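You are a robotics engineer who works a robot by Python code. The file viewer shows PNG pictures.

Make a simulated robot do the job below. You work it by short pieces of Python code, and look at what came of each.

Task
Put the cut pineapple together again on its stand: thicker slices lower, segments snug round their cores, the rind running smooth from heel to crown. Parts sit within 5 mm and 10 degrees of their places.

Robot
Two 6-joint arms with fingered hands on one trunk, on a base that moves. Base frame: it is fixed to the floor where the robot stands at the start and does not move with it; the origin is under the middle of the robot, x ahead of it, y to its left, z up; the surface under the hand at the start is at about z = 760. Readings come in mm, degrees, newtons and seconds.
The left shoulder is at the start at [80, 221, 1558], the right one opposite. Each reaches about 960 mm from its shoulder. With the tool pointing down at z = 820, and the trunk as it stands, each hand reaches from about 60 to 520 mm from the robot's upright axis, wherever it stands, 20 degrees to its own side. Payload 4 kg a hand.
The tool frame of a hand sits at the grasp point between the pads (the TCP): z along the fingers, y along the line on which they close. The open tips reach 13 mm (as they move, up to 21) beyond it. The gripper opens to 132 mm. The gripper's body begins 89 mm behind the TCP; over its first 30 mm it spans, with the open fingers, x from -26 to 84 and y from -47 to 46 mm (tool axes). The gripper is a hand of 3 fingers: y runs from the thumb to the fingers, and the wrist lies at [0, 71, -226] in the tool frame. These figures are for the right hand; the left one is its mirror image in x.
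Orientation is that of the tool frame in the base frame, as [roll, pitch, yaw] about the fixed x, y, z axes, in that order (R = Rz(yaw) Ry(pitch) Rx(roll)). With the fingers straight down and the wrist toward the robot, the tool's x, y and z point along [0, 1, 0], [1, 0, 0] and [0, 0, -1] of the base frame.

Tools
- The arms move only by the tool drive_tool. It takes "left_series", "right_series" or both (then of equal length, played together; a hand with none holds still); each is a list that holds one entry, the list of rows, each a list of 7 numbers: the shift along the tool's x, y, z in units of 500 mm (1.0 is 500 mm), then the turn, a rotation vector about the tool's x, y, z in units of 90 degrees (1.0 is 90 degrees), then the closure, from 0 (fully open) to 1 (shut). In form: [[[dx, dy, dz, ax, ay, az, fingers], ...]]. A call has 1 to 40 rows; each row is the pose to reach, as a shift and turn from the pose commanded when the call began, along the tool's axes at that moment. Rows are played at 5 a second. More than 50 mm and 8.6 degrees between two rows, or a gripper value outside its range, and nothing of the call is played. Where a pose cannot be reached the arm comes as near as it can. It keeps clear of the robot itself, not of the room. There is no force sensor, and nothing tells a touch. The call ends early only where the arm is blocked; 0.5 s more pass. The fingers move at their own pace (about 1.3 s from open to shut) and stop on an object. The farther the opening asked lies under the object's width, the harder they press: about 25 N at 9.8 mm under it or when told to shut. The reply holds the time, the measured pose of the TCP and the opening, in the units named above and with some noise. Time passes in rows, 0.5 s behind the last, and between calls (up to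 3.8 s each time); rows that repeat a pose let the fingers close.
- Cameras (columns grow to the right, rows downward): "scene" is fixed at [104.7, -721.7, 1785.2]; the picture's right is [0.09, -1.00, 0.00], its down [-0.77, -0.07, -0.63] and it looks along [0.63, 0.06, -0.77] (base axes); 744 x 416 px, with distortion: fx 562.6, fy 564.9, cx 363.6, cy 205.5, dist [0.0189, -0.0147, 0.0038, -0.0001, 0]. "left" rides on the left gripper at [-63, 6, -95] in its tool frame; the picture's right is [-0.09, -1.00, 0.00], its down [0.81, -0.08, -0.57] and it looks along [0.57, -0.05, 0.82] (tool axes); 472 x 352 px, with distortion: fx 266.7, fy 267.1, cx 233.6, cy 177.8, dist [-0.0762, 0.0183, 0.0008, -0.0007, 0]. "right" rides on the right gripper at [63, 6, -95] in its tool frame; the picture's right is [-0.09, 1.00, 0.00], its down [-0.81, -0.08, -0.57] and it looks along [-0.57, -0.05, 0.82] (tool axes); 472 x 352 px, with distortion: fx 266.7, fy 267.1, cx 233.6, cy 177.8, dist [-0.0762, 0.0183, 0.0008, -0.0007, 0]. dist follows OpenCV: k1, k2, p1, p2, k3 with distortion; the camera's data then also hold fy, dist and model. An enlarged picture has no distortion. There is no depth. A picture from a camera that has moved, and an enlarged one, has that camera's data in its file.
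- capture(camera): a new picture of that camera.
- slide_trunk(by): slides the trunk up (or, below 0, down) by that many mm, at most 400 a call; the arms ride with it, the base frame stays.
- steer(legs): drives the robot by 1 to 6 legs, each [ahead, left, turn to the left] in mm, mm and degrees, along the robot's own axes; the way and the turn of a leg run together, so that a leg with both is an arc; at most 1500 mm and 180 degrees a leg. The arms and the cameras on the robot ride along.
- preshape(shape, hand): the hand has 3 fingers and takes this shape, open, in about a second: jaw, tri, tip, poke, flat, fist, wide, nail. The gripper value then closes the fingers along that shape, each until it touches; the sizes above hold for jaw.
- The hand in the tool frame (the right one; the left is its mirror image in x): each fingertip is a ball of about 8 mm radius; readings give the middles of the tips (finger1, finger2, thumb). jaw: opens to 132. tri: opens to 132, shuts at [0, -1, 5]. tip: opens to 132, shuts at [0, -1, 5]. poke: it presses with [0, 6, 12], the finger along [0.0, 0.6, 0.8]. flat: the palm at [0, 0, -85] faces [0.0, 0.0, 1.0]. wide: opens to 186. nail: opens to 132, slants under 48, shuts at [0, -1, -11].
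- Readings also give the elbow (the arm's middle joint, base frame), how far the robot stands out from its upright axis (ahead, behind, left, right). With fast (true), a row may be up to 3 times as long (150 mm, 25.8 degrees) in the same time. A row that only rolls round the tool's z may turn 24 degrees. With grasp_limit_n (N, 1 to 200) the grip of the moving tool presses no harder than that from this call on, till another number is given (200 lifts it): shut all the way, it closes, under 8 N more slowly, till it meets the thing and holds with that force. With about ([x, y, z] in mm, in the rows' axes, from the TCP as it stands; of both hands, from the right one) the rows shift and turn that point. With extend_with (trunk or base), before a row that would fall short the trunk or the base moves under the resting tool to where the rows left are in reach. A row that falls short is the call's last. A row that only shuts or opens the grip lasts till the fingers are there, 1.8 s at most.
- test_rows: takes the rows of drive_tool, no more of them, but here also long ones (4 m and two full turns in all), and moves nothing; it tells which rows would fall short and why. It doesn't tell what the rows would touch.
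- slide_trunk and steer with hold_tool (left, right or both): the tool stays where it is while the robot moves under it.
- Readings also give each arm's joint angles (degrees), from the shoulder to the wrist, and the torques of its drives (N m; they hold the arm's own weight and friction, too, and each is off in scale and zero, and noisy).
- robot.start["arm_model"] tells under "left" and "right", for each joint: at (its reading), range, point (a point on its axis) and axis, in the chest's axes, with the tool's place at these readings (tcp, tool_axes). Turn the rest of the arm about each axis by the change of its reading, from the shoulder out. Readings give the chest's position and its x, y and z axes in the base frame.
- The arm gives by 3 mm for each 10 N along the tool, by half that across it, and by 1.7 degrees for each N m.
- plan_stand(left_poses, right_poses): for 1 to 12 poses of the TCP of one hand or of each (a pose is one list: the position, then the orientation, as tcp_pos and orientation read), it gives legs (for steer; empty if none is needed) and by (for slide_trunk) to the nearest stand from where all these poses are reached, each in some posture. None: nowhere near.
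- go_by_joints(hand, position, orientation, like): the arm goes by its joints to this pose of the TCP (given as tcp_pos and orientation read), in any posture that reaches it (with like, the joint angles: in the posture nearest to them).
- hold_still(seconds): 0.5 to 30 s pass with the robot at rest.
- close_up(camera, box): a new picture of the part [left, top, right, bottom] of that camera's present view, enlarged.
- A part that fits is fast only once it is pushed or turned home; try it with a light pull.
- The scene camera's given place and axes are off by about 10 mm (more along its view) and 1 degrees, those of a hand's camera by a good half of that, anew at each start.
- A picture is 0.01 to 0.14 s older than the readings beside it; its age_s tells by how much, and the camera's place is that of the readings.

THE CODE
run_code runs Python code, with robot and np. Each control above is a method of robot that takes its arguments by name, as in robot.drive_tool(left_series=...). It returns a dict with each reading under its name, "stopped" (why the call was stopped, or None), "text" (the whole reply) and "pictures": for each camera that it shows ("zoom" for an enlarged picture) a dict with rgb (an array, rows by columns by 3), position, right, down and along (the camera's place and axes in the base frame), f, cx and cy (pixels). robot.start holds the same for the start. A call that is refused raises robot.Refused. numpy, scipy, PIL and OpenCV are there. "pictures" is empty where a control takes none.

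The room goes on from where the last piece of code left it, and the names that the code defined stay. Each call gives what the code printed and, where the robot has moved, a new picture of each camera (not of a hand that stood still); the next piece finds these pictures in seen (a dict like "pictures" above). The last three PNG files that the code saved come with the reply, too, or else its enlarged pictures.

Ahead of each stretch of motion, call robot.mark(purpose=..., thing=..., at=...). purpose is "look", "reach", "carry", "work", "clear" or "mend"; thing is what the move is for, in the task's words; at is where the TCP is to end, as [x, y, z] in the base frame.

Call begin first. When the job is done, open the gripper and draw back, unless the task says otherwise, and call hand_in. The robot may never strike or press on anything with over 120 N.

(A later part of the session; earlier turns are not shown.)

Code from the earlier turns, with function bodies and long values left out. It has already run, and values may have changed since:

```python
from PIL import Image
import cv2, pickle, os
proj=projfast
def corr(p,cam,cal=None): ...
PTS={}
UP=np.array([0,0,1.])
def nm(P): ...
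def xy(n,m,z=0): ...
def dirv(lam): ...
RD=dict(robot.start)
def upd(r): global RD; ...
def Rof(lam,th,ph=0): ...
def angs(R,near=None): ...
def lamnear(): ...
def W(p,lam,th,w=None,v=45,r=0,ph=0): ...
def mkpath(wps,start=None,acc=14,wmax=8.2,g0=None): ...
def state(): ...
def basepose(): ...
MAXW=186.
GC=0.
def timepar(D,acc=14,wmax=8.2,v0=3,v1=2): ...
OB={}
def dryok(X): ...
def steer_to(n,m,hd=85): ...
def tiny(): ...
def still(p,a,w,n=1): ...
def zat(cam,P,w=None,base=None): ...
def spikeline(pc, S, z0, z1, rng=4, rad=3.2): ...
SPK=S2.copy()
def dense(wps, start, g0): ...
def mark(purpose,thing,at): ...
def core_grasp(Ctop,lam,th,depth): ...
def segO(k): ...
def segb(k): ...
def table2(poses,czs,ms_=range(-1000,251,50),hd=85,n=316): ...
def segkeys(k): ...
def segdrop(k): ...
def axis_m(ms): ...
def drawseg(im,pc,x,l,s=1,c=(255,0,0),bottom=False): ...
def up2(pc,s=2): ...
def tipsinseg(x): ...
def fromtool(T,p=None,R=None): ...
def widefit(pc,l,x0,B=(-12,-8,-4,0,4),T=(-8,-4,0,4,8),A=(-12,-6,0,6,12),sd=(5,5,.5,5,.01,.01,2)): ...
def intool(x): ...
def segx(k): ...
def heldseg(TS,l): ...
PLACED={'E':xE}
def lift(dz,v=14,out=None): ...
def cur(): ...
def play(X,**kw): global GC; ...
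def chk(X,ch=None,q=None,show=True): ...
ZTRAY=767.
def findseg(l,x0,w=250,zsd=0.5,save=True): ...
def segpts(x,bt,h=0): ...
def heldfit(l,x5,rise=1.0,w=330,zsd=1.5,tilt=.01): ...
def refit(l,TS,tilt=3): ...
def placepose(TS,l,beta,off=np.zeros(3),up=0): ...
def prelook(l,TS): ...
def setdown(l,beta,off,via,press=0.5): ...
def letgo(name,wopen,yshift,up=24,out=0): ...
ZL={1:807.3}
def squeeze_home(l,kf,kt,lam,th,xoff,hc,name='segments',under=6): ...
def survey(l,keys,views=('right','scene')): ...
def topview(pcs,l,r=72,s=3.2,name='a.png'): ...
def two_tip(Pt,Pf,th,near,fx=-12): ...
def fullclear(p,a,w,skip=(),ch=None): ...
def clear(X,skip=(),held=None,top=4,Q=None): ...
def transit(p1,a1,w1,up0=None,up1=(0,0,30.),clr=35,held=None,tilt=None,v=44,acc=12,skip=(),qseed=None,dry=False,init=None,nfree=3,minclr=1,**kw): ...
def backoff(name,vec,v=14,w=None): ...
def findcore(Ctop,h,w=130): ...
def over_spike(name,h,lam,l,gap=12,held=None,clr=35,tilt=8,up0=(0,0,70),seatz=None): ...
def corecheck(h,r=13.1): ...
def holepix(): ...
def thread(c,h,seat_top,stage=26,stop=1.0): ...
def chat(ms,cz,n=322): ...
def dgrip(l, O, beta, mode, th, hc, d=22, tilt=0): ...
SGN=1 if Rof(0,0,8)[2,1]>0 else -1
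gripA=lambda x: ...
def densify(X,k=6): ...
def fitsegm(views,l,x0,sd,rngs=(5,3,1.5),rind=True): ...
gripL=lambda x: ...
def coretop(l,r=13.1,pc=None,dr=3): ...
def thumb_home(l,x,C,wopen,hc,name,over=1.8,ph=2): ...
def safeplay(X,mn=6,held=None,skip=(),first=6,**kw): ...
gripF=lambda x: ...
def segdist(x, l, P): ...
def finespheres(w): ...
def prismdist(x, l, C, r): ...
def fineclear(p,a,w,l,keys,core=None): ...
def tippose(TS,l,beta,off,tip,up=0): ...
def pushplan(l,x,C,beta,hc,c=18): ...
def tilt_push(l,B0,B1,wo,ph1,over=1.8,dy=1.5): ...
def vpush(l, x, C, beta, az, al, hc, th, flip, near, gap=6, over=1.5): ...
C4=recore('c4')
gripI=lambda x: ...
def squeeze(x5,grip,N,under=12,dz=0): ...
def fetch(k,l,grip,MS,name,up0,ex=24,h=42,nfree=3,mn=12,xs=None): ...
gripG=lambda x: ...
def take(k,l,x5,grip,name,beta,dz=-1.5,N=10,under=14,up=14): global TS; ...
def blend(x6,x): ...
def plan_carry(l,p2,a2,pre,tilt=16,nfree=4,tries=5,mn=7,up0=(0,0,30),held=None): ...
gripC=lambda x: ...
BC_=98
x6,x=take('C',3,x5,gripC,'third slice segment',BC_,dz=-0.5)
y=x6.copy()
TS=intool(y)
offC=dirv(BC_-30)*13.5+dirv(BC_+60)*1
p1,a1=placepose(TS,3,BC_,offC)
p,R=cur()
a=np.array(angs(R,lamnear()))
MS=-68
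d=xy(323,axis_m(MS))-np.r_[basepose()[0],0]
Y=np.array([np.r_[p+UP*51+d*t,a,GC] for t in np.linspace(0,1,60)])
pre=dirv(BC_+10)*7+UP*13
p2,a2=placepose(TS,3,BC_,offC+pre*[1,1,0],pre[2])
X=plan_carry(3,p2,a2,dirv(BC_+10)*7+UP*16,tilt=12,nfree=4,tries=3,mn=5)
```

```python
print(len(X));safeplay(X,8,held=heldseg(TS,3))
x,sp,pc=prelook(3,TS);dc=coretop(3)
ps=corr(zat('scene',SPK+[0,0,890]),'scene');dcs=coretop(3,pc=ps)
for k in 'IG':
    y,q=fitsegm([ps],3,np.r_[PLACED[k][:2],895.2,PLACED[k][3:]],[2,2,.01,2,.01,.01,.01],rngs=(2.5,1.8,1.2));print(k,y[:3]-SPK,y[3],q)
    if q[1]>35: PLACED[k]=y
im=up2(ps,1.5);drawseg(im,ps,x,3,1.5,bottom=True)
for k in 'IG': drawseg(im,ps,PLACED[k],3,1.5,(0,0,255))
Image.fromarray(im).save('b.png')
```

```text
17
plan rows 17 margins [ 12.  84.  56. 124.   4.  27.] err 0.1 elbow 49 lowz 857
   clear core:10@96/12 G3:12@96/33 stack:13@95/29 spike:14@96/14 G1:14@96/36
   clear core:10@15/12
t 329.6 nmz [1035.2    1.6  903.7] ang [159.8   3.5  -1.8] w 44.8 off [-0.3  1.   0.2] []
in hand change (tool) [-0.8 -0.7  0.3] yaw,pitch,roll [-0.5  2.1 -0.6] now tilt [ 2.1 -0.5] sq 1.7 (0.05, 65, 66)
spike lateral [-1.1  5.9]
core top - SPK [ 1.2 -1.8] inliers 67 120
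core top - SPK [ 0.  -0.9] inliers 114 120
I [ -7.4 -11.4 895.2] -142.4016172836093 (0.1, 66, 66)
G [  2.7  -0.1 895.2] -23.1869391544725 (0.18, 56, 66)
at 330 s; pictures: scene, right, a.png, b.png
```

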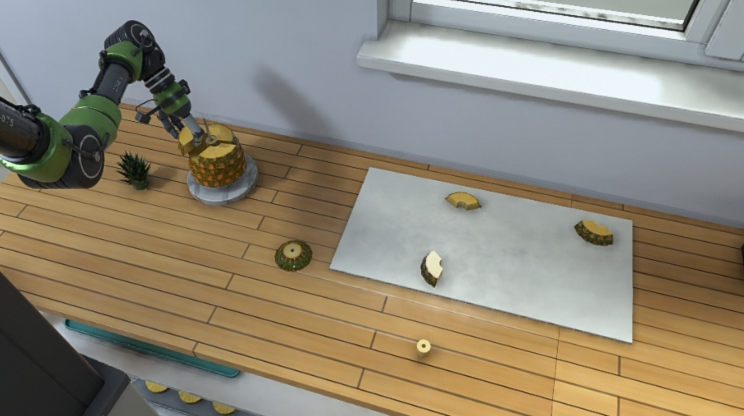

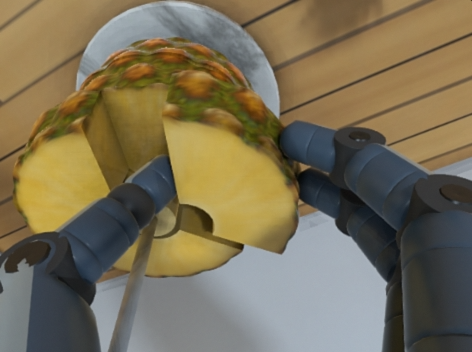

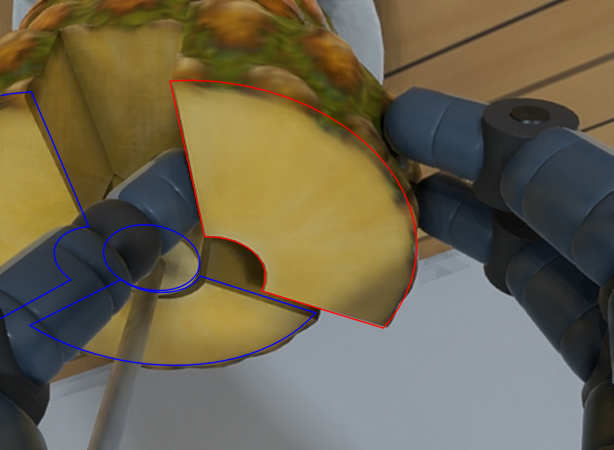

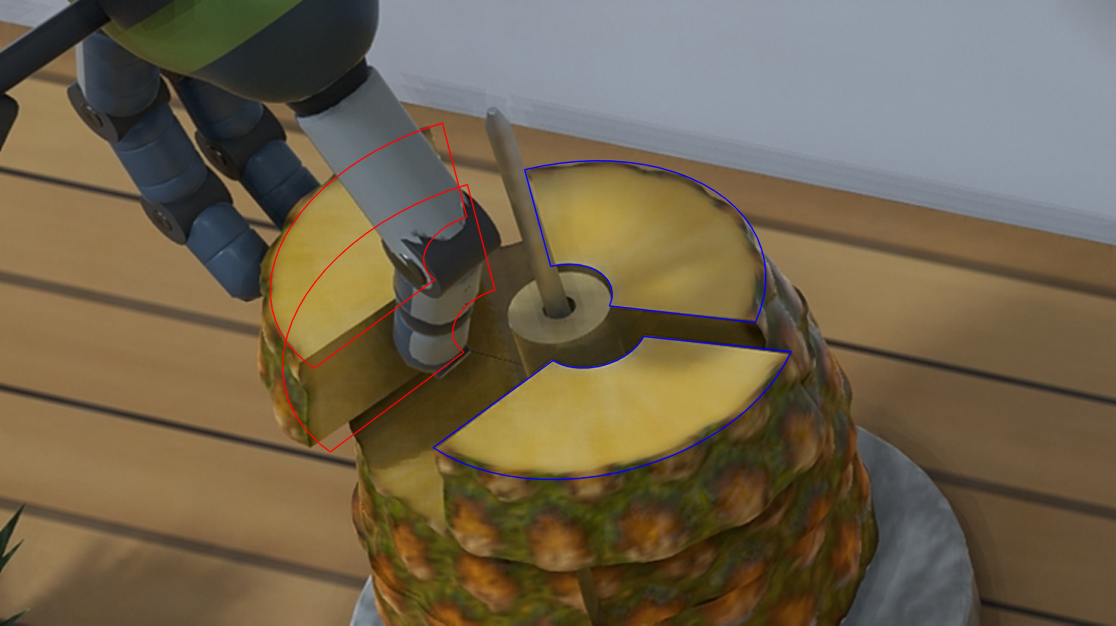

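```python
offC=dirv(BC_-30)*12.7+dirv(BC_+60)*1.0+dcs*.5;p1,a1=placepose(TS,3,BC_,offC);print(fineclear(p1,a1,45,3,'IG',SPK+dcs),fineclear(p1+Rof(*a1)[:,1]*3.5,a1,59,3,'IG',SPK+dcs))
setdown(3,BC_,offC,dirv(BC_)*2+UP*4,press=0.0)
x,q,pc=refit(3,TS);print(x[:3]-SPK,x[3],RD['right_gripper_width']);PLACED['C']=x.copy();PLACED['C'][4:]=0
letgo('third slice segment',59,3.3,up=24)
pcs=survey(3,['C','I','G'])
```

```text
{'I': 1.7, 'G': 13.1, 'core': 1.4, 'floor': 6.5, 'spike': 9.5} {'I': 1.4, 'G': 13.1, 'core': 1.4, 'floor': 6.4, 'spike': 9.7}
plan rows 4 margins [ 37.  87.  65. 130.   6. 114.] err 0.0 elbow 123 lowz 890
t 330.8 nmz [1037.8   -7.2  890.7] ang [159.8   3.5  -1.9] w 44.8 off [ 0.  -0.2  0.2] []
in hand change (tool) [-0.8 -0.6  0.3] yaw,pitch,roll [-0.2  2.1 -0.8] now tilt [ 2.  -0.7] sq 1.9 (0.05, 65, 66)
[  6.9   9.4 895.4] 97.69486850393673 44.8
plan rows 6 margins [ 37.  87.  64. 129.   4. 112.] err 0.0 elbow 124 lowz 891
t 332.3 nmz [1038.7   -3.9  914.5] ang [159.8   3.5  -1.9] w 58.3 off [-0.2  0.3 -0.3] []
C out 13.8 side -5.0 top 895.9 beta 95.7 CoM off 14.6 (0.13, 107, 123)
I out 12.8 side 7.7 top 896.5 beta -142.6 CoM off 14.9 (0.17, 118, 127)
G out 1.6 side -0.1 top 896.9 beta -23.6 CoM off 1.6 (0.2, 101, 127)
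at 332 s; pictures: scene, right, a.png
```

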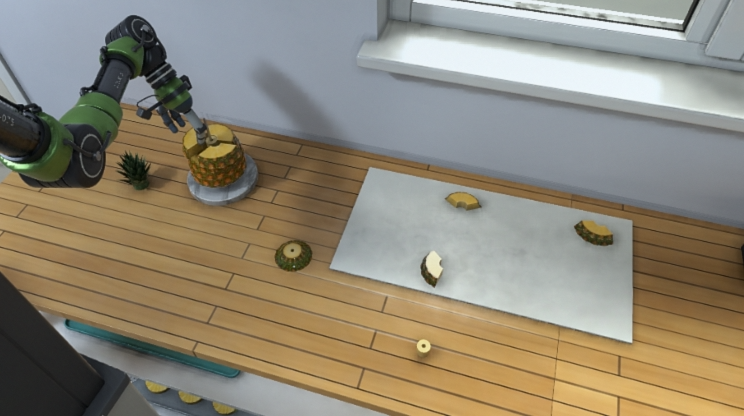

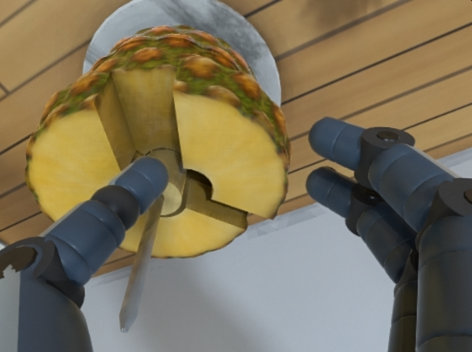

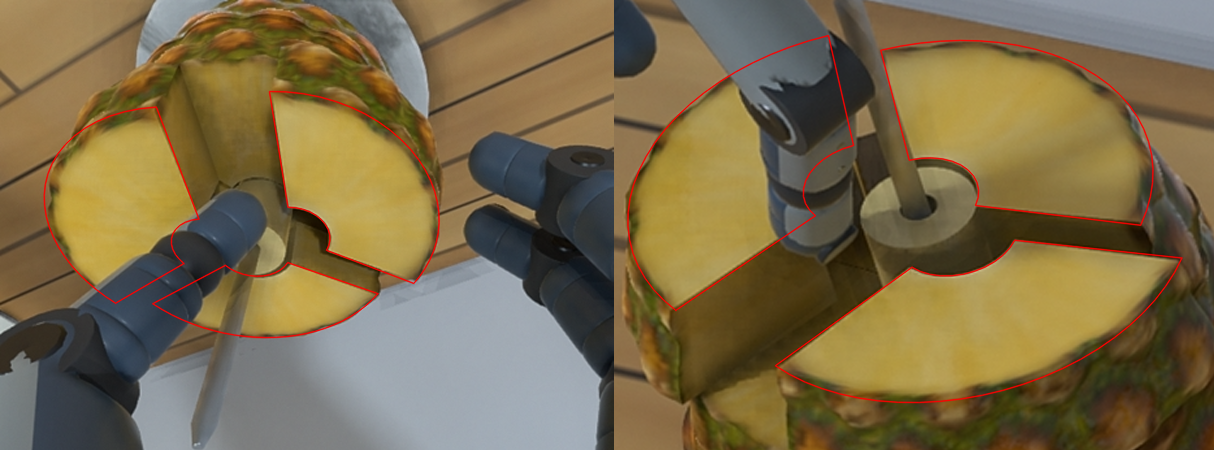

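```python
X1,X2=squeeze_home(3,'C','I',161,8,20,15.5,name='third slice segments')
for s in X1: print(nm(s[:3]),s[3:6].round(),round((1-s[6])*MAXW),fineclear(s[:3],s[3:6],(1-s[6])*MAXW,3,'CIG'))
for s in X2[::2]: print(nm(s[:3]),s[3:6].round(),round((1-s[6])*MAXW),fineclear(s[:3],s[3:6],(1-s[6])*MAXW,3,'CIG'))
print(min(fineclear(s[:3],s[3:6],(1-s[6])*MAXW,3,'G')['spike'] for s in densify(X1)))
```

```text
widths 136 106 centres 0.6 0.8
plan rows 18 margins [ 35.  82.  70. 125.   5. 110.] err 0.0 elbow 107 lowz 881
   clear I0:3@3/12 I1:3@3/12 I2:3@2/12 C0:6@8/8 core:7@0/12
   clear stack:5@7/0 spike:20@0/20 G3:30@8/6 G1:31@7/6
[1037.1   -9.6  914.1] [160.   4.  -2.] 73 {'C': 13.0, 'I': 4.2, 'G': 18.9, 'core': 8.0, 'floor': 29.8, 'spike': 10.9}
[1035.   -17.3  913.5] [160.   5.  -1.] 93 {'C': 13.9, 'I': 2.7, 'G': 25.3, 'core': 15.7, 'floor': 29.3, 'spike': 21.3}
[1032.8  -25.1  912.9] [160.   6.  -1.] 112 {'C': 14.8, 'I': 2.3, 'G': 32.0, 'core': 29.2, 'floor': 29.0, 'spike': 26.6}
[1030.7  -32.8  912.4] [161.   7.  -1.] 132 {'C': 15.7, 'I': 2.0, 'G': 38.7, 'core': 44.9, 'floor': 28.7, 'spike': 32.4}
[1028.6  -40.6  911.8] [161.   8.  -0.] 151 {'C': 19.9, 'I': 13.5, 'G': 47.3, 'core': 62.1, 'floor': 32.9, 'spike': 40.3}
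[1027.6  -44.1  905.5] [161.   8.   0.] 160 {'C': 18.4, 'I': 17.8, 'G': 49.9, 'core': 66.7, 'floor': 29.1, 'spike': 34.8}
[1027.6  -44.1  896.6] [161.   8.   0.] 160 {'C': 14.3, 'I': 14.0, 'G': 48.6, 'core': 62.6, 'floor': 20.2, 'spike': 27.3}
[1027.6  -44.1  887.6] [161.   8.   0.] 160 {'C': 10.3, 'I': 10.4, 'G': 47.5, 'core': 58.1, 'floor': 11.2, 'spike': 20.2}
[1027.6  -44.1  880.9] [161.   8.   0.] 160 {'C': 7.3, 'I': 7.6, 'G': 46.7, 'core': 54.5, 'floor': 4.5, 'spike': 15.4}
[1026.8  -43.8  887.1] [161.   8.   0.] 144 {'C': 2.1, 'I': 2.7, 'G': 44.0, 'core': 52.3, 'floor': 5.8, 'spike': 20.4}
[1026.4  -43.6  890.3] [161.   8.   0.] 130 {'C': -3.6, 'I': -3.0, 'G': 40.9, 'core': 48.3, 'floor': 5.6, 'spike': 23.1}
[1026.4  -43.5  890.3] [161.   8.   0.] 118 {'C': -9.4, 'I': -8.7, 'G': 38.2, 'core': 44.6, 'floor': 5.6, 'spike': 23.1}
[1026.4  -43.4  890.3] [161.   8.   0.] 106 {'C': -15.3, 'I': -14.3, 'G': 35.1, 'core': 40.4, 'floor': 5.6, 'spike': 23.1}
[1026.4  -43.4  890.3] [161.   8.   0.] 100 {'C': -17.1, 'I': -17.0, 'G': 33.4, 'core': 38.0, 'floor': 5.6, 'spike': 23.1}
9.5
at 332 s; pictures: none, as the robot has not moved
```

```python
X1[:5,2]+=[3,4.5,5,5,3];Q,M,E=chk(X1);assert E.max()<1 and dryok(X1)
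play(X1,grasp_limit_n=8);print(RD['right_fingertips'])
play(X2);print(RD['right_fingertips'])
for k,b in (('C',97),('I',217.5)): PLACED[k][:4]=[*SPK[:2],ZL[4],b]
pcs=survey(3,['C','I','G'])
```

```text
plan rows 9 margins [ 35.  82.  69. 125.   4. 109.] err 0.0 elbow 107 lowz 881
t 334.6 nmz [1027.8  -44.5  881.7] ang [161.    7.8  -0. ] w 159.6 off [ 0.  -0.5  0.8] []
[[12.3, 87.9, -4.6], [-12.2, 87.7, -3.5], [-0.2, -88.8, -4.0]]
t 339.2 nmz [1026.6  -43.2  890.3] ang [161.    7.8  -0.1] w 100.4 off [0.2 0.3 0. ] []
[[11.9, 57.7, 6.4], [-11.5, 58.6, 4.4], [0.2, -59.1, 4.1]]
C out 0.2 side 0.5 top 895.4 beta 94.7 CoM off 0.6 (0.13, 111, 124)
I out -2.3 side 1.2 top 895.9 beta 218.4 CoM off 2.6 (0.12, 112, 128)
G out 2.5 side 0.6 top 896.1 beta -23.8 CoM off 2.6 (0.17, 101, 125)
at 339 s; pictures: scene, right, a.png
```

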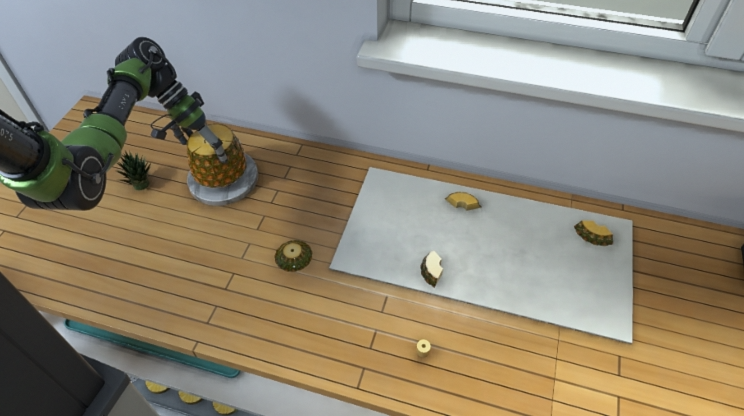

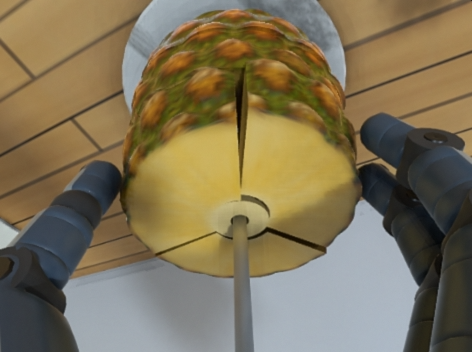

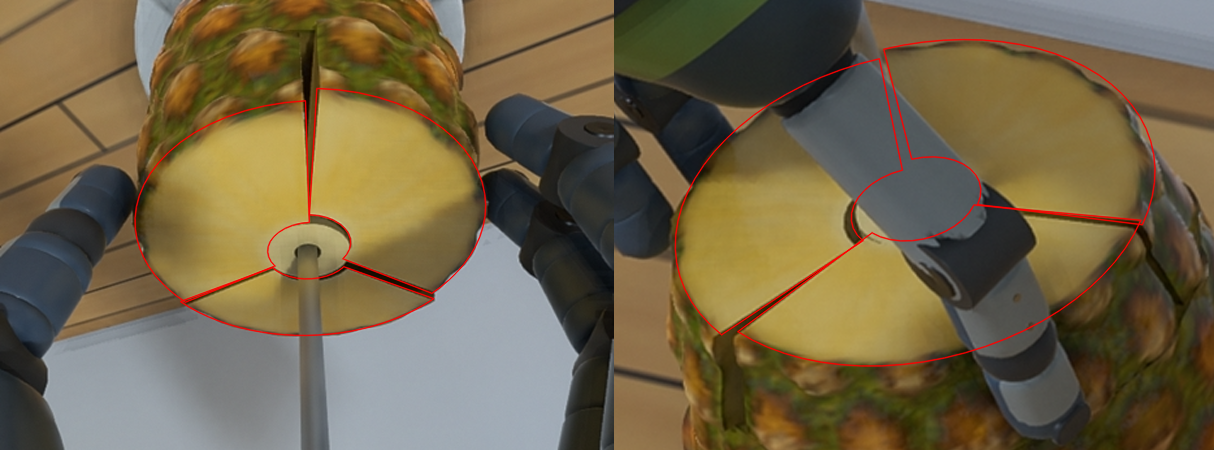

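```python
p,R=cur();a=np.array(angs(R,lamnear()));vec=UP*32+dirv(190)*10;mark('clear','third slice segments',p+vec)
X=np.vstack([still(p,a,122,2),timepar(dense([W(p+UP*20,*a[:2],v=12,r=8),W(p+vec,a[0]+6,a[1],v=14)],np.r_[p,a],1-122/MAXW),acc=10)]);Q,M,E=chk(X);assert E.max()<1;play(X)
pcs=survey(3,['C','I','G']);Image.open('a.png').save('b.png');dc=coretop(3);dcs=coretop(3,pc=pcs[1])
print(np.array(spikeline(pcs[0],SPK,905,930)[:2]),np.array(spikeline(pcs[1],SPK,905,930)[:2]))
topview(pcs,3,r=66,s=5)
```

```text
plan rows 7 margins [ 35.  79.  63. 124.   8. 103.] err 0.1 elbow 102 lowz 890
t 341.7 nmz [1016.8  -45.5  922.4] ang [167.2   8.1   0. ] w 122.0 off [-0.1 -0.6  0.1] []
C out 0.5 side 1.9 top 895.2 beta 94.0 CoM off 1.9 (0.13, 101, 124)
I out -2.2 side 0.4 top 896.0 beta 219.3 CoM off 2.2 (0.11, 102, 126)
G out 1.7 side 1.4 top 895.5 beta -24.9 CoM off 2.2 (0.17, 98, 124)
core top - SPK [ 1.4 -0.7] inliers 112 120
core top - SPK [0.7 0.1] inliers 59 120
[0.2 6. ] [-0.9  7.4]
at 342 s; pictures: scene, right, b.png, a.png
```

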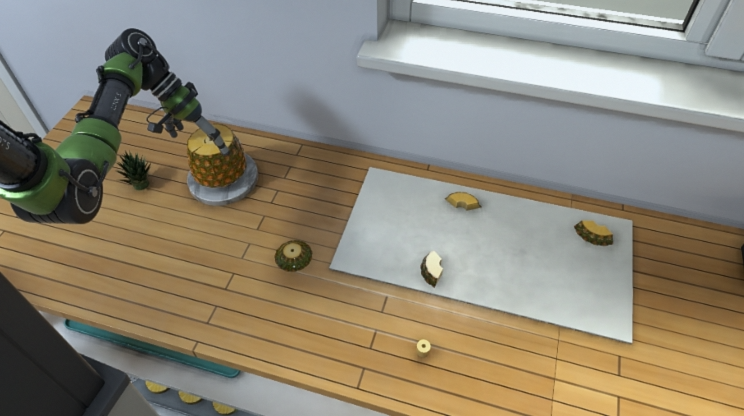

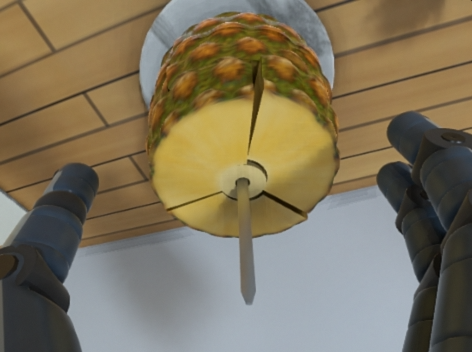

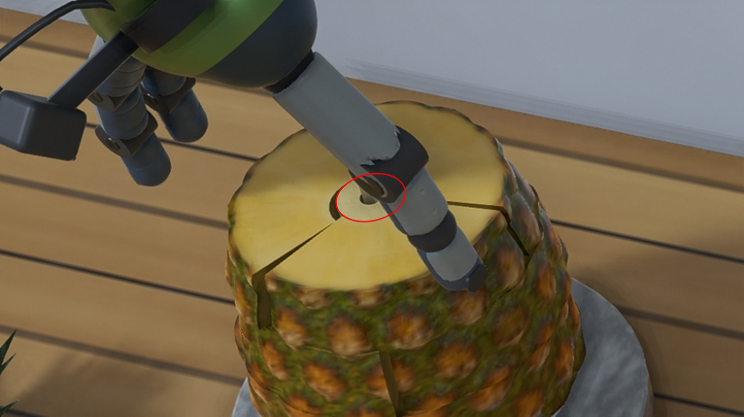

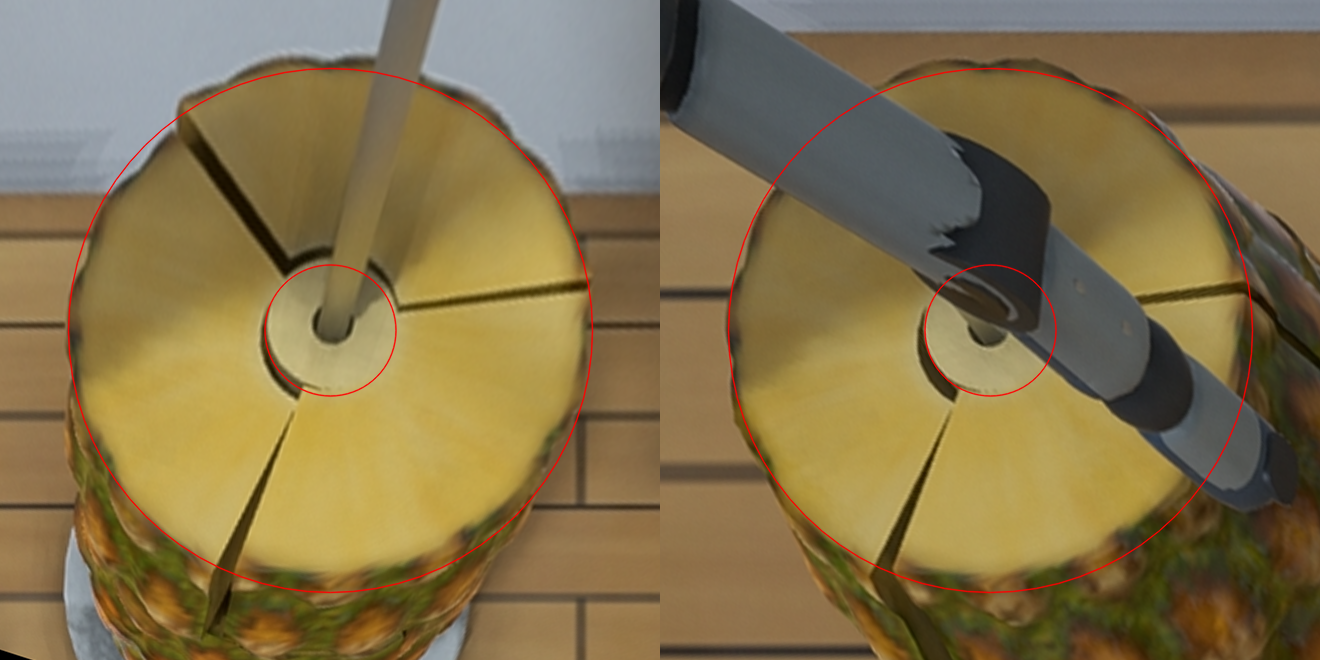

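```python
for k in 'CIG': segdrop(k)
OB['stack']=(*SPK[:2],65,ZL[3]);OB['stack2']=(*SPK[:2],58,ZL[4]);OB.pop('core')
p,R=cur();T=[p+R@np.array(t) for t in RD['right_fingertips']]
ims=[]
for P_ in (T[2],T[0]):
    z=zat('scene',P_+UP*5,50);pc=corr(z,'scene');im=z['rgb'].copy()
    for t in T:
        q=proj(pc,t)[0];r=np.linalg.norm(proj(pc,t+np.array(pc['right'])*8)[0]-q);cv2.circle(im,tuple(int(v) for v in q),int(r),(255,0,0),1)
    ims.append(im[:,100:650])
Image.fromarray(np.hstack(ims)).save('a.png')
z=zat('scene',PTS['cap']*[1,1,0]+UP*770,60);Image.fromarray(cv2.resize(z['rgb'],None,fx=1.5,fy=1.5,interpolation=cv2.INTER_CUBIC)).save('b.png')
ims=[zat('scene',segpts(segx(k),[25,0])[0]-UP*8,60)['rgb'][:,120:620] for k in 'BJD'];Image.fromarray(np.hstack(ims)).save('c.png')
```

```text
at 342 s; pictures: a.png, b.png, c.png
```

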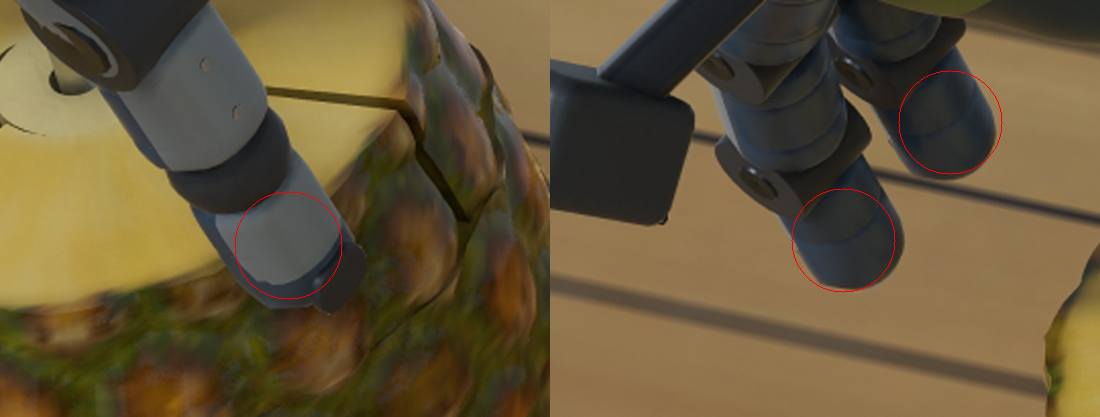

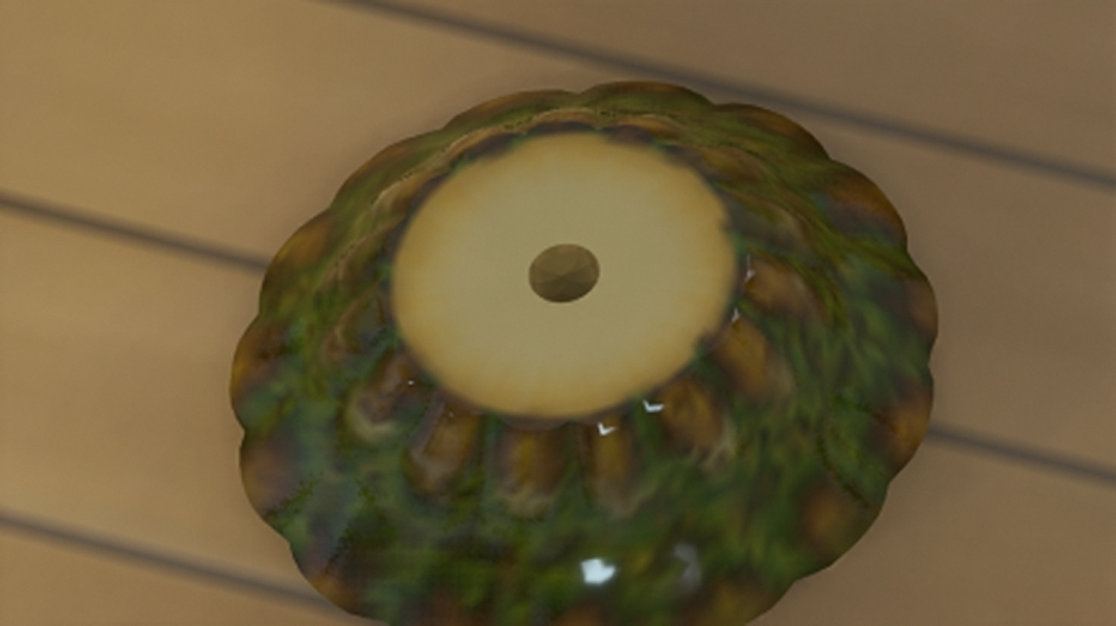

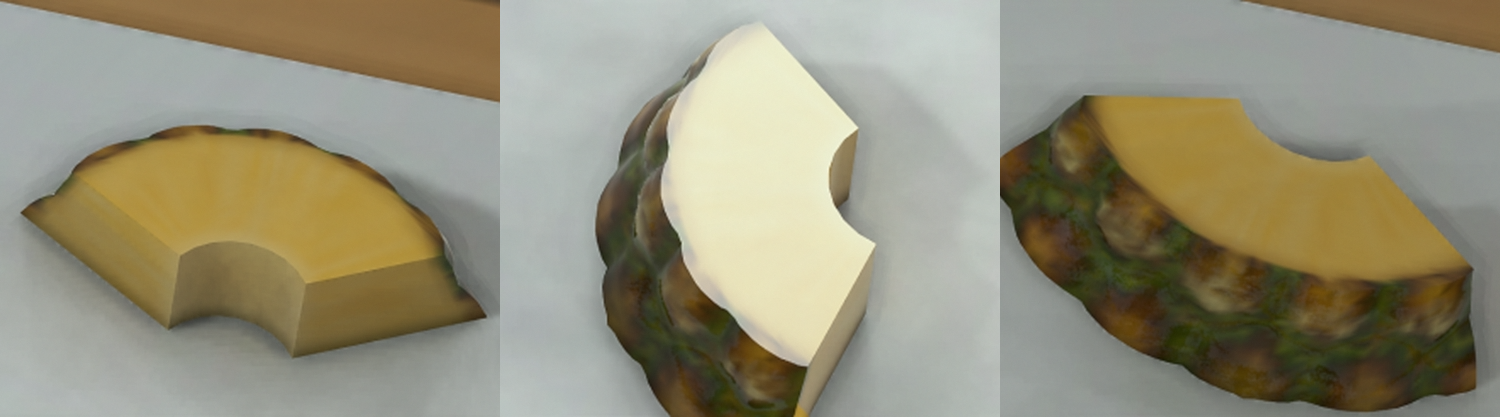

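```python
def R4(h): return np.interp(h,[0,11,22],[52.3,47.3,41.2])
def grip4(O,beta,mode,th,d=14.5,ht=11.5,hr=18.5):
    side=1 if mode=='a' else -1;fa=beta+60*side;e=dirv(fa);nin=dirv(fa-90*side);flip=mode=='d';s=np.radians(29)
    Rb=R4(hr)+8*np.cos(s);far=(np.sqrt(Rb**2-(d-12)**2)+np.sqrt(Rb**2-(d+12)**2))/2;dz=hr+8*np.sin(s)-ht
    tilt=np.degrees(np.arctan2(dz,far+8));w=np.hypot(dz,far+8)-17;a=np.array([fa+(180 if flip else 0),-th if flip else th,tilt*SGN])
    return O+ht*UP+e*d-nin*8-Rof(*a)@np.array([0,-(w/2+9),4]),a,w
xB=segx('B');xB[:2]=[929.2,-865.3];xB[3]=-0.8
for m in 'ad':
  for th in (-10,-5,0):
    p,a,w=grip4(np.r_[xB[:2],ZTRAY],xB[3],m,th);print(m,th,nm(p),a,round(w))
    for cz in (1370,1410,1450):
        print('   ',cz,[(ms,[(lambda r:(r[0][0][:2] if r[0] else None,)+tuple(r[1:]))(fullclear(p+UP*h-dirv(0)*o,a,w+20,skip=segkeys('B'),ch=chat(ms,cz))) for h,o in ((0,0),(30,15))]) for ms in (-650,-500)])
```

```text
a -10 [1123.7 -631.2  787.8] [ 59.2 -10.  -11.3] 38
    1370 [(-650, [((14, 'sill'), 673, 7.0), ((12, 'sill'), 644, 0.0)]), (-500, [((14, 'sill'), 695, 4.0), ((12, 'sill'), 668, -1.0)])]
    1410 [(-650, [((14, 'sill'), 694, 15.0), ((12, 'sill'), 665, 7.0)]), (-500, [(None, 716), ((12, 'sill'), 688, 4.0)])]
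    1450 [(-650, [(None, 718), ((12, 'sill'), 688, 14.0)]), (-500, [(None, 739), ((12, 'sill'), 710, 4.0)])]
a -5 [1124.1 -630.5  787.9] [ 59.2  -5.  -11.3] 38
    1370 [(-650, [((4, 'sill'), 680, 7.0), ((1, 'sill'), 652, -1.0)]), (-500, [((4, 'sill'), 699, 6.0), ((1, 'sill'), 671, -2.0)])]
    1410 [(-650, [((4, 'sill'), 701, 15.0), ((1, 'sill'), 672, 6.0)]), (-500, [(None, 719), ((1, 'sill'), 691, 6.0)])]
    1450 [(-650, [(None, 724), ((1, 'sill'), 694, 14.0)]), (-500, [(None, 742), (None, 713)])]
a 0 [1124.5 -629.8  788. ] [ 59.2   0.  -11.3] 38
    1370 [(-650, [((-3, 'sill'), 689, 7.0), ((-10, 'sill'), 661, -1.0)]), (-500, [((-3, 'sill'), 703, 8.0), ((-10, 'sill'), 676, -2.0)])]
    1410 [(-650, [((-3, 'sill'), 710, 16.0), ((-10, 'sill'), 681, 6.0)]), (-500, [(None, 724), ((-10, 'sill'), 696, 6.0)])]
    1450 [(-650, [(None, 732), ((-10, 'sill'), 703, 15.0)]), (-500, [(None, 746), (None, 717)])]
d -10 [1123.6 -634.6  787.8] [119.2  10.  -11.3] 38
    1370 [(-650, [((13, 'sill'), 676, 6.0), ((11, 'sill'), 648, -1.0)]), (-500, [((13, 'sill'), 679, 12.0), ((11, 'sill'), 651, 5.0)])]
    1410 [(-650, [((13, 'sill'), 698, 14.0), ((11, 'sill'), 669, 6.0)]), (-500, [((13, 'sill'), 700, 13.0), ((11, 'sill'), 671, 12.0)])]
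    1450 [(-650, [(None, 721), ((11, 'sill'), 691, 13.0)]), (-500, [(None, 723), ((11, 'sill'), 694, 13.0)])]
d -5 [1124.  -635.4  787.9] [119.2   5.  -11.3] 38
    1370 [(-650, [((4, 'sill'), 682, 5.0), ((0, 'sill'), 654, -2.0)]), (-500, [((4, 'sill'), 688, 12.0), ((0, 'sill'), 661, 4.0)])]
    1410 [(-650, [((4, 'sill'), 703, 14.0), ((0, 'sill'), 674, 5.0)]), (-500, [((4, 'sill'), 710, 11.0), ((0, 'sill'), 681, 11.0)])]
    1450 [(-650, [(None, 726), ((0, 'sill'), 696, 13.0)]), (-500, [(None, 732), ((0, 'sill'), 703, 11.0)])]
d 0 [1124.4 -636.1  788. ] [119.2   0.  -11.3] 38
    1370 [(-650, [((-3, 'sill'), 689, 5.0), ((-10, 'sill'), 662, -3.0)]), (-500, [((-3, 'sill'), 700, 10.0), ((-10, 'sill'), 673, 4.0)])]
    1410 [(-650, [((-3, 'sill'), 710, 16.0), ((-10, 'sill'), 682, 5.0)]), (-500, [(None, 721), ((-10, 'sill'), 692, 10.0)])]
    1450 [(-650, [(None, 733), ((-10, 'sill'), 703, 14.0)]), (-500, [(None, 743), (None, 714)])]
at 342 s; pictures: none, as the robot has not moved
```

```python
P={}
for k,th in (('J',0),('J',6),('D',0),('D',6)):
    p,a,w=grip4(segO(k),segb(k),'a',th);P[k+'%d'%th]=(p,a)
P['c4']=(core_grasp(C4,180,4,4),np.array([180,4,0]));P['c4b']=(core_grasp(C4,230,4,4),np.array([230,4,0]))
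table2(P,(1450,1475,1500),range(-950,-399,50),n=323)
P={}
for b,th,off in ((-46,-10,30),(-22,-10,30),(74,6,None),(98,6,None),(194,6,-30),(218,6,-30)):
    p,a,w=grip4(SPK+[0,0,ZL[4]]+(0 if off is None else dirv(b+off)*16),b,'a',th);P['a%d'%b]=(p,a);print(b,a,fineclear(p,a,w-6,4,'')['spike'],fineclear(p,a,w+14,4,'')['spike'])
for lam in (254,278): P['sq%d'%lam]=(SPK+UP*915+dirv(lam)*15,np.array([lam,4,0]))
for lam in (200,230,254): P['top%d'%lam]=(SPK+UP*965,np.array([lam,4,0]))
table2(P,(1450,1475,1500),range(-600,101,50),n=323)
```

```text
ms from range(-950, -399, 50) cz (1450, 1475, 1500)
  J0       ##########11 | ##########11 | .#########11
  J6       ##########11 | ##########11 | ##########11
  D0       ####........ | ............ | ............
  D6       #####....... | ###......... | ............
  c4       6666#ee###11 | 666##ee###11 | ##########11
  c4b      ###eeee##111 | ###eeee##111 | ###eeee##111
-46 [ 14.  -10.  -11.3] 14.5 16.6
-22 [ 38.  -10.  -11.3] 14.5 16.5
74 [134.    6.  -11.3] 2.3 7.3
98 [158.    6.  -11.3] 2.4 7.4
194 [254.    6.  -11.3] 2.5 1.9
218 [278.    6.  -11.3] 2.5 1.9
ms from range(-600, 101, 50) cz (1450, 1475, 1500)
  a-46     ..############1 | ...###########1 | ...###########1
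  a-22     ...########6666 | ...##########61 | ....##########1
  a74      .....6666666666 | .....#6666666## | .....##66666###
  a98      ....#666666#### | ....##666###### | .....##########
  a194     .###########777 | ..##########777 | ..##########777
  a218     .#######777###1 | ..######777###1 | ..######777###1
  sq254    ..##########777 | ..##########777 | ..##########777
  sq278    .#######777###1 | ..######777###1 | ..######777###1
  top200   ...############ | ...############ | ....###########
  top230   ..############# | ..############# | ...############
  top254   .############77 | ..###########77 | ..###########77
at 342 s; pictures: none, as the robot has not moved
```

```python
gripB=lambda x:grip4(np.r_[x[:2],ZTRAY],x[3],'a',-10,d=14.8)
gp,ga,gw=gripB(xB);MS=-625;mark('reach','top slice segment',gp)
X=mkpath([W(xy(985,-50,926),162,7,v=25,r=12,w=110),W(xy(975,-85,926),155,6,ph=-6,v=25,w=gw+22)])
d=xy(323,axis_m(MS))-np.r_[basepose()[0],0];Y=np.array([np.r_[X[-1,:3]+d*t,X[-1,3:]] for t in np.linspace(0,1,60)]+[np.r_[X[-1,:3]+d-UP*t,X[-1,3:]] for t in np.linspace(0,88,10)]);assert clear(Y)>15
safeplay(X,12);steer_to(323,axis_m(MS));upd(robot.slide_trunk(by=-88));state()
p2=gp+UP*36-dirv(0)*14
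X=transit(p2,ga,gw+22,up0=None,up1=(*(-dirv(0)[:2]*12),8),clr=20,nfree=3,dry=True);clear(densify(X));tiny()
```

```text
clear stack2:20@1/0 spike:29@1/10 J4:40@69/0 J2:42@69/0
plan rows 5 margins [ 28.  73.  53. 124.   4. 104.] err 0.1 elbow 79 lowz 923
   clear stack2:18@4/6 spike:28@16/6 stack:40@0/0 crown:71@0/0 stand:127@0/0
   clear stack2:18@0/6
t 343.2 nmz [975.2 -85.  925.9] ang [155.    5.9  -6.1] w 63.0 off [ 0.2 -0.1 -0.1] []
base [ 324.8 -686.9] 85.4 t 346.9 None []
t 348.4 tcp [ 808.9 -836.2  839.3] nm [ 977.2 -631.5] ang [155.2   6.   -6.1] w 60.0 q [  80.    7.   94.  -34. -111.  -67.] chest [ 327.7 -683.  1413.1] stopped None
plan rows 16 margins [ 16.  73.  54. 131.   4. 107.] err 0.1 elbow 60 lowz 809
   clear sill:10@15/28 table:20@7/12 B0:20@7/6 B2:20@8/6
   980,-632,837 154/6/-7 | 998,-634,827 145/7/-10 | 1028,-636,816 130/6/-15 | 1055,-636,810 115/3/-19 | 1078,-634,810 99/-1/-20 | 1093,-632,814 84/-5/-18 | 1102,-631,821 69/-9/-15 | 1107,-631,824 60/-10/-12
   clear sill:10@96/28 table:20@47/12 B0:20@47/6 B2:20@52/6
at 348 s; pictures: scene, right, left, none.png
```

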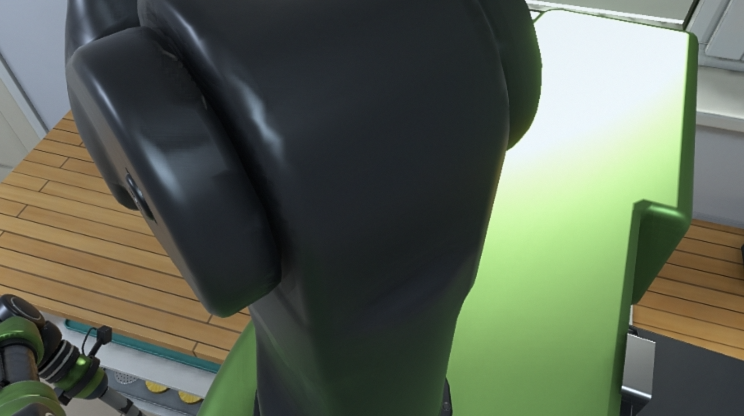

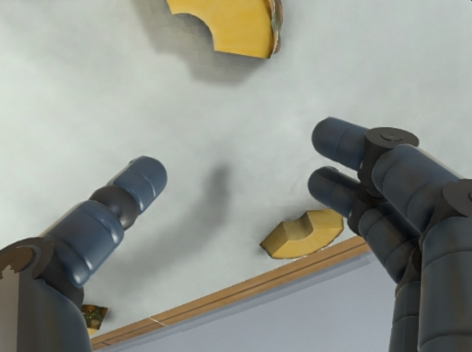

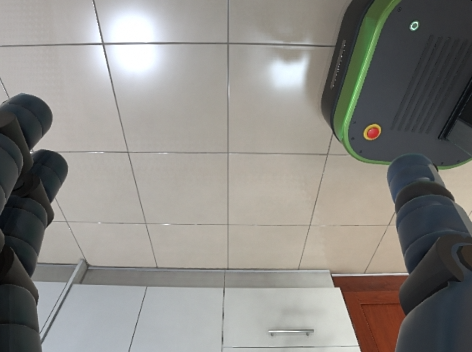

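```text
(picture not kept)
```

```python
p2=gp+UP*32-dirv(0)*18
X=transit(p2,ga,gw+22,up0=None,up1=(*(-dirv(0)[:2]*12),5),clr=18,nfree=3,dry=True);safeplay(X,10)
xe,q=findseg(4,xB,w=260);gp,ga,gw=gripB(xe);p,R=cur()
X=mkpath([W(gp+UP*21-dirv(0)*5,*ga[:2],ph=ga[2],v=10,r=6),W(gp+UP*9,*ga[:2],ph=ga[2],v=8,r=4),W(gp,*ga[:2],ph=ga[2],v=6)]);Q,M,E=chk(X);clear(X,Q=Q,skip=segkeys('B'))
PLACED['tmp']=xe.copy();PLACED['tmp'][2]=789
for s in X: print(nm(s[:3]),fineclear(s[:3],s[3:6],gw+22,4,['tmp'])['tmp'])
```

```text
plan rows 16 margins [ 16.  73.  54. 131.   4. 107.] err 0.1 elbow 60 lowz 807
   clear sill:15@15/28 table:18@7/12 B0:18@7/6 B2:18@8/6
   980,-632,837 154/6/-7 | 997,-634,826 145/7/-10 | 1025,-636,815 130/5/-15 | 1052,-636,809 115/3/-19 | 1074,-634,808 99/-1/-20 | 1089,-632,811 84/-5/-18 | 1098,-631,817 69/-9/-15 | 1103,-631,820 60/-10/-12
plan rows 16 margins [ 16.  73.  54. 131.   4. 107.] err 0.1 elbow 60 lowz 807
   clear sill:15@90/28 table:18@41/12 B0:18@42/6 B2:18@47/6 B1:19@49/0
   clear sill:15@14/28
t 352.1 nmz [1106.3 -631.3  819.3] ang [ 59.2 -10.1 -11.3] w 60.2 off [ 0.4 -0.5 -0.5] []
seg [ 928.  -864.4  789.8   -0.8] (0.1, 66, 66) moved [-1.2  0.9  0.8 -0. ]
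plan rows 5 margins [ 16.  89.  41. 143.   8. 147.] err 0.0 elbow 61 lowz 788
   clear table:4@4/12 sill:8@1/28 wall:54@4/28 J4:90@4/16
[1112.1 -630.8  813.8] 18.5
[1117.9 -630.4  806.8] 14.2
[1121.2 -630.4  799.6] 10.7
[1122.4 -630.4  793.1] 9.3
[1122.4 -630.4  787.8] 8.2
at 352 s; pictures: scene, right, a.png
```

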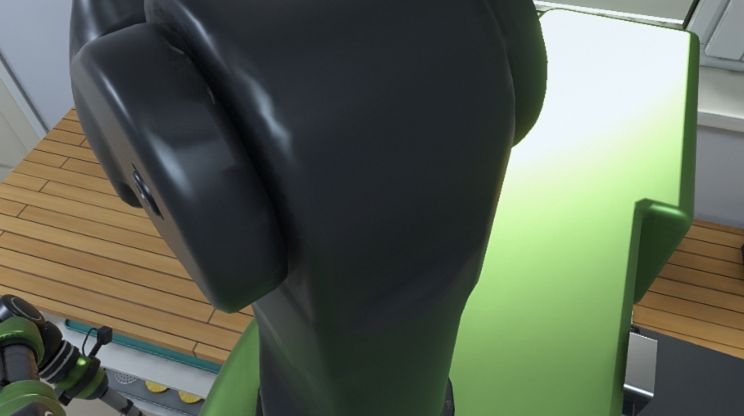

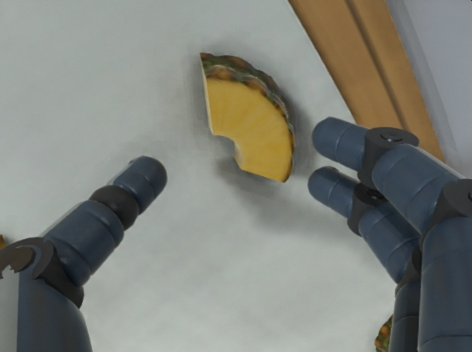

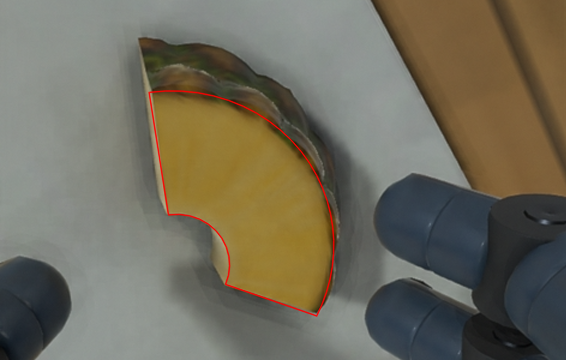

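```python
X=mkpath([W(gp+UP*18-dirv(0)*8,*ga[:2],ph=ga[2],v=10,r=6),W(gp+UP*9-dirv(0)*1,*ga[:2],ph=ga[2],v=7,r=4),W(gp+UP*2.5,*ga[:2],ph=ga[2],v=5)]);Q,M,E=chk(X);clear(X,Q=Q,skip=segkeys('B'))
assert min(fineclear(s[:3],s[3:6],gw+22,4,['tmp'])['tmp'] for s in densify(X))>4;play(X)
x5,q=findseg(4,xe,w=300);print(tipsinseg(x5));print(gripB(x5)[0]-cur()[0],gripB(x5)[1])
```

```text
plan rows 5 margins [ 16.  89.  42. 143.   8. 147.] err 0.0 elbow 61 lowz 790
   clear table:6@4/12 sill:10@2/28 wall:54@4/28 J4:90@0/16
t 353.6 nmz [1122.4 -630.3  790.3] ang [ 59.2 -10.2 -11.3] w 60.2 off [-0.   0.1 -0. ] []
seg [ 928.3 -864.8  790.6   -0.7] (0.09, 64, 66) moved [ 0.3 -0.4  0.8  0.2]
[[61.5, -7.5, 4.5], [49.8, -27.7, 0.3], [-8.5, 23.1, -11.3]]
[ 0.3 -0.4 -2.5] [ 59.3 -10.  -11.3]
at 354 s; pictures: scene, right, a.png
```

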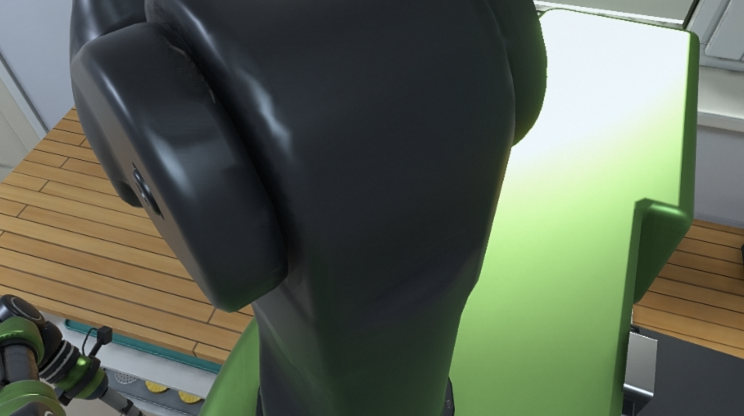

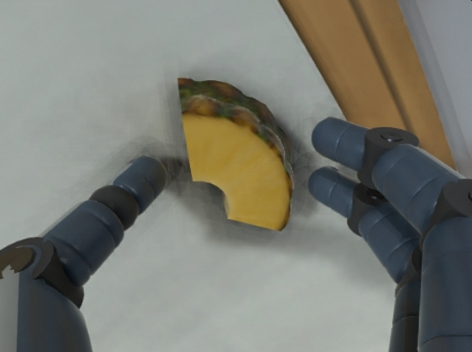

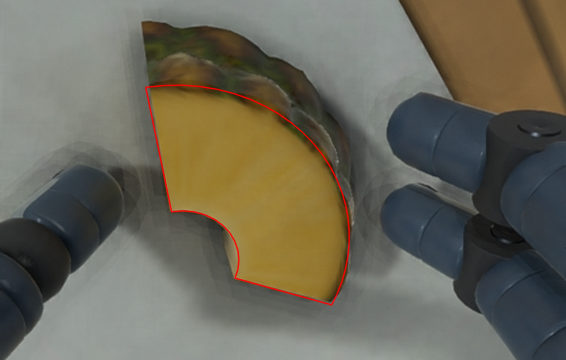

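```python
def squeeze4(x5,grip,N=10,under=14,dz=-2.5):
    gp,ga,gw=grip(x5);p,R=cur();a=np.array(angs(R,lamnear()));sh=(gp-p)*[1,1,0];a[0]+=(ga[0]-a[0]+180)%360-180;print('shift',sh,'gw %.1f'%gw);assert np.linalg.norm(sh)<5
    play(np.vstack([still(p+sh+UP*dz*.6,a,gw+7),still(p+sh+UP*dz,a,gw+2),still(p+sh+UP*dz,a,gw-under,3)]),grasp_limit_n=N);print(RD['right_fingertips'])
squeeze4(x5,gripB)
x6,q=heldfit(4,x5,rise=0,w=300,zsd=0.8);TS=intool(x6);w6=RD['right_gripper_width'];segdrop('B');Image.open('a.png').save('b.png')
BB=-22;LOFF=60
assert abs(x6[3]-x5[3])<6 and np.linalg.norm((x6-x5)[:2])<3.5,'moved in closing'
mark('carry','top slice segment',placepose(TS,4,BB)[0]);play(lift(10,v=8,out=-dirv(0)*4))
x,q,pc=refit(4,TS);print(RD['right_fingertips'],w6,RD['right_gripper_width'])
```

```text
shift [ 0.3 -0.4 -0. ] gw 38.3
t 355.4 nmz [1122.5 -630.9  787.7] ang [ 59.3 -10.2 -11.3] w 36.1 off [-0.3 -0.2 -0. ] []
[[12.0, 22.3, 4.6], [-12.1, 28.1, 5.1], [0.2, -24.5, 3.1]]
held [ 928.7 -862.5  791.1   -4.8   -0.    -0.     2. ] (0.05, 64, 66) moved along x 1.9 y -1.2 up 0.5 yaw -4.1 tips [[48.3, 1.8, -1.3], [43.1, -22.2, -5.0], [2.3, 12.7, -11.0]]
t 356.4 nmz [1118.8 -630.2  797.3] ang [ 59.3 -10.2 -11.3] w 27.3 off [ 0.5  0.6 -0.5] []
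in hand change (tool) [-1.4 -1.1 -1.3] yaw,pitch,roll [-0.1 -0.4 -0.5] now tilt [-0.3 -0.5] sq 1.2 (0.32, 26, 47)
[[11.8, 18.8, 4.1], [-11.6, 20.1, 5.0], [0.6, -19.4, 2.8]] 36.1 27.3
at 356 s; pictures: scene, right, b.png, a.png
```

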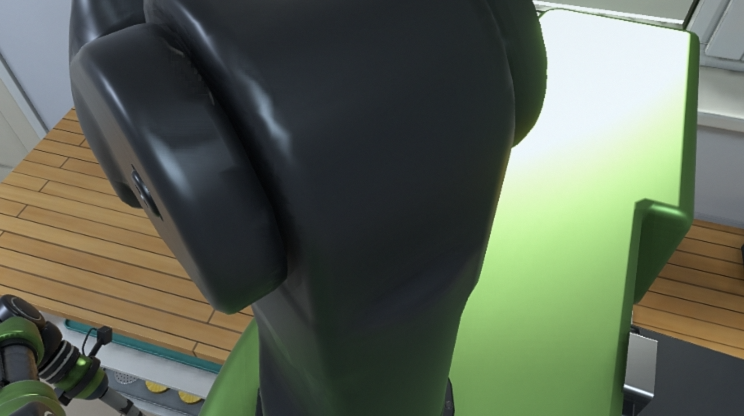

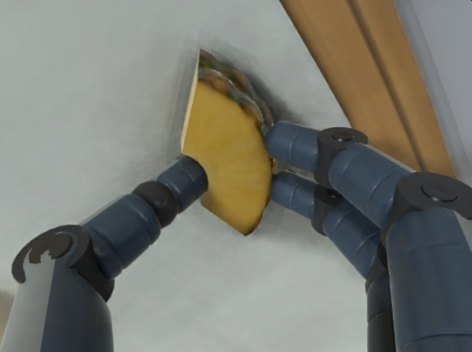

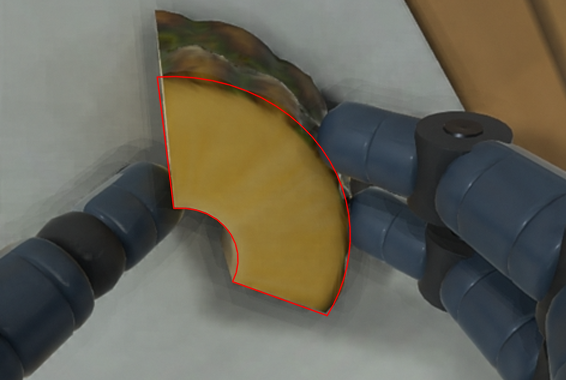

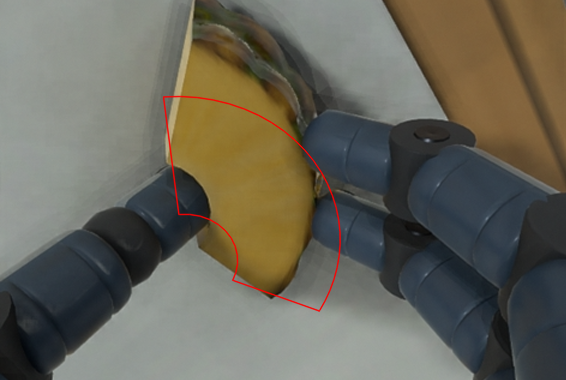

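```python
p,R=cur();x0=fromtool(TS);x0=np.r_[x0[:7],0];zr=zat('right',segpts(x0,[22,0])[0]+R[:,0]*8,300);pc=corr(zr,'right');res=[]
for dz in (0,-5,-9):
    x1=x0.copy();x1[3]-=20;x1[2]+=dz;x1[:3]+=dirv(59)*9+dirv(-31)*-2
    x,q=widefit(pc,4,x1,B=(-8,8),T=(-8,8),A=(-10,10),sd=(5,5,3,5,5,5,1.5));print(dz,x,q,tipsinseg(x));res.append((q[1],x))
x=max(res,key=lambda r:r[0])[1]
im=up2(pc,2);drawseg(im,pc,x,4,2,bottom=True);Image.fromarray(im).save('a.png')
```

```text
0 [ 929.1 -848.6  799.4  -21.9   -0.4    1.5    1.7    0. ] (0.04, 66, 66) [[46.2, 4.0, -0.8], [44.1, -19.0, -5.0], [7.3, -0.3, -8.5]]
-5 [ 929.  -848.7  798.8  -22.    -0.9    1.1    1.5    0. ] (0.04, 66, 66) [[46.2, 4.2, -0.6], [44.1, -18.8, -4.9], [7.3, -0.1, -8.0]]
-9 [ 928.9 -848.9  798.2  -22.1   -1.4    0.9    1.2    0. ] (0.05, 66, 66) [[46.2, 4.4, -0.4], [44.1, -18.5, -4.8], [7.2, 0.2, -7.5]]
at 356 s; pictures: a.png
```

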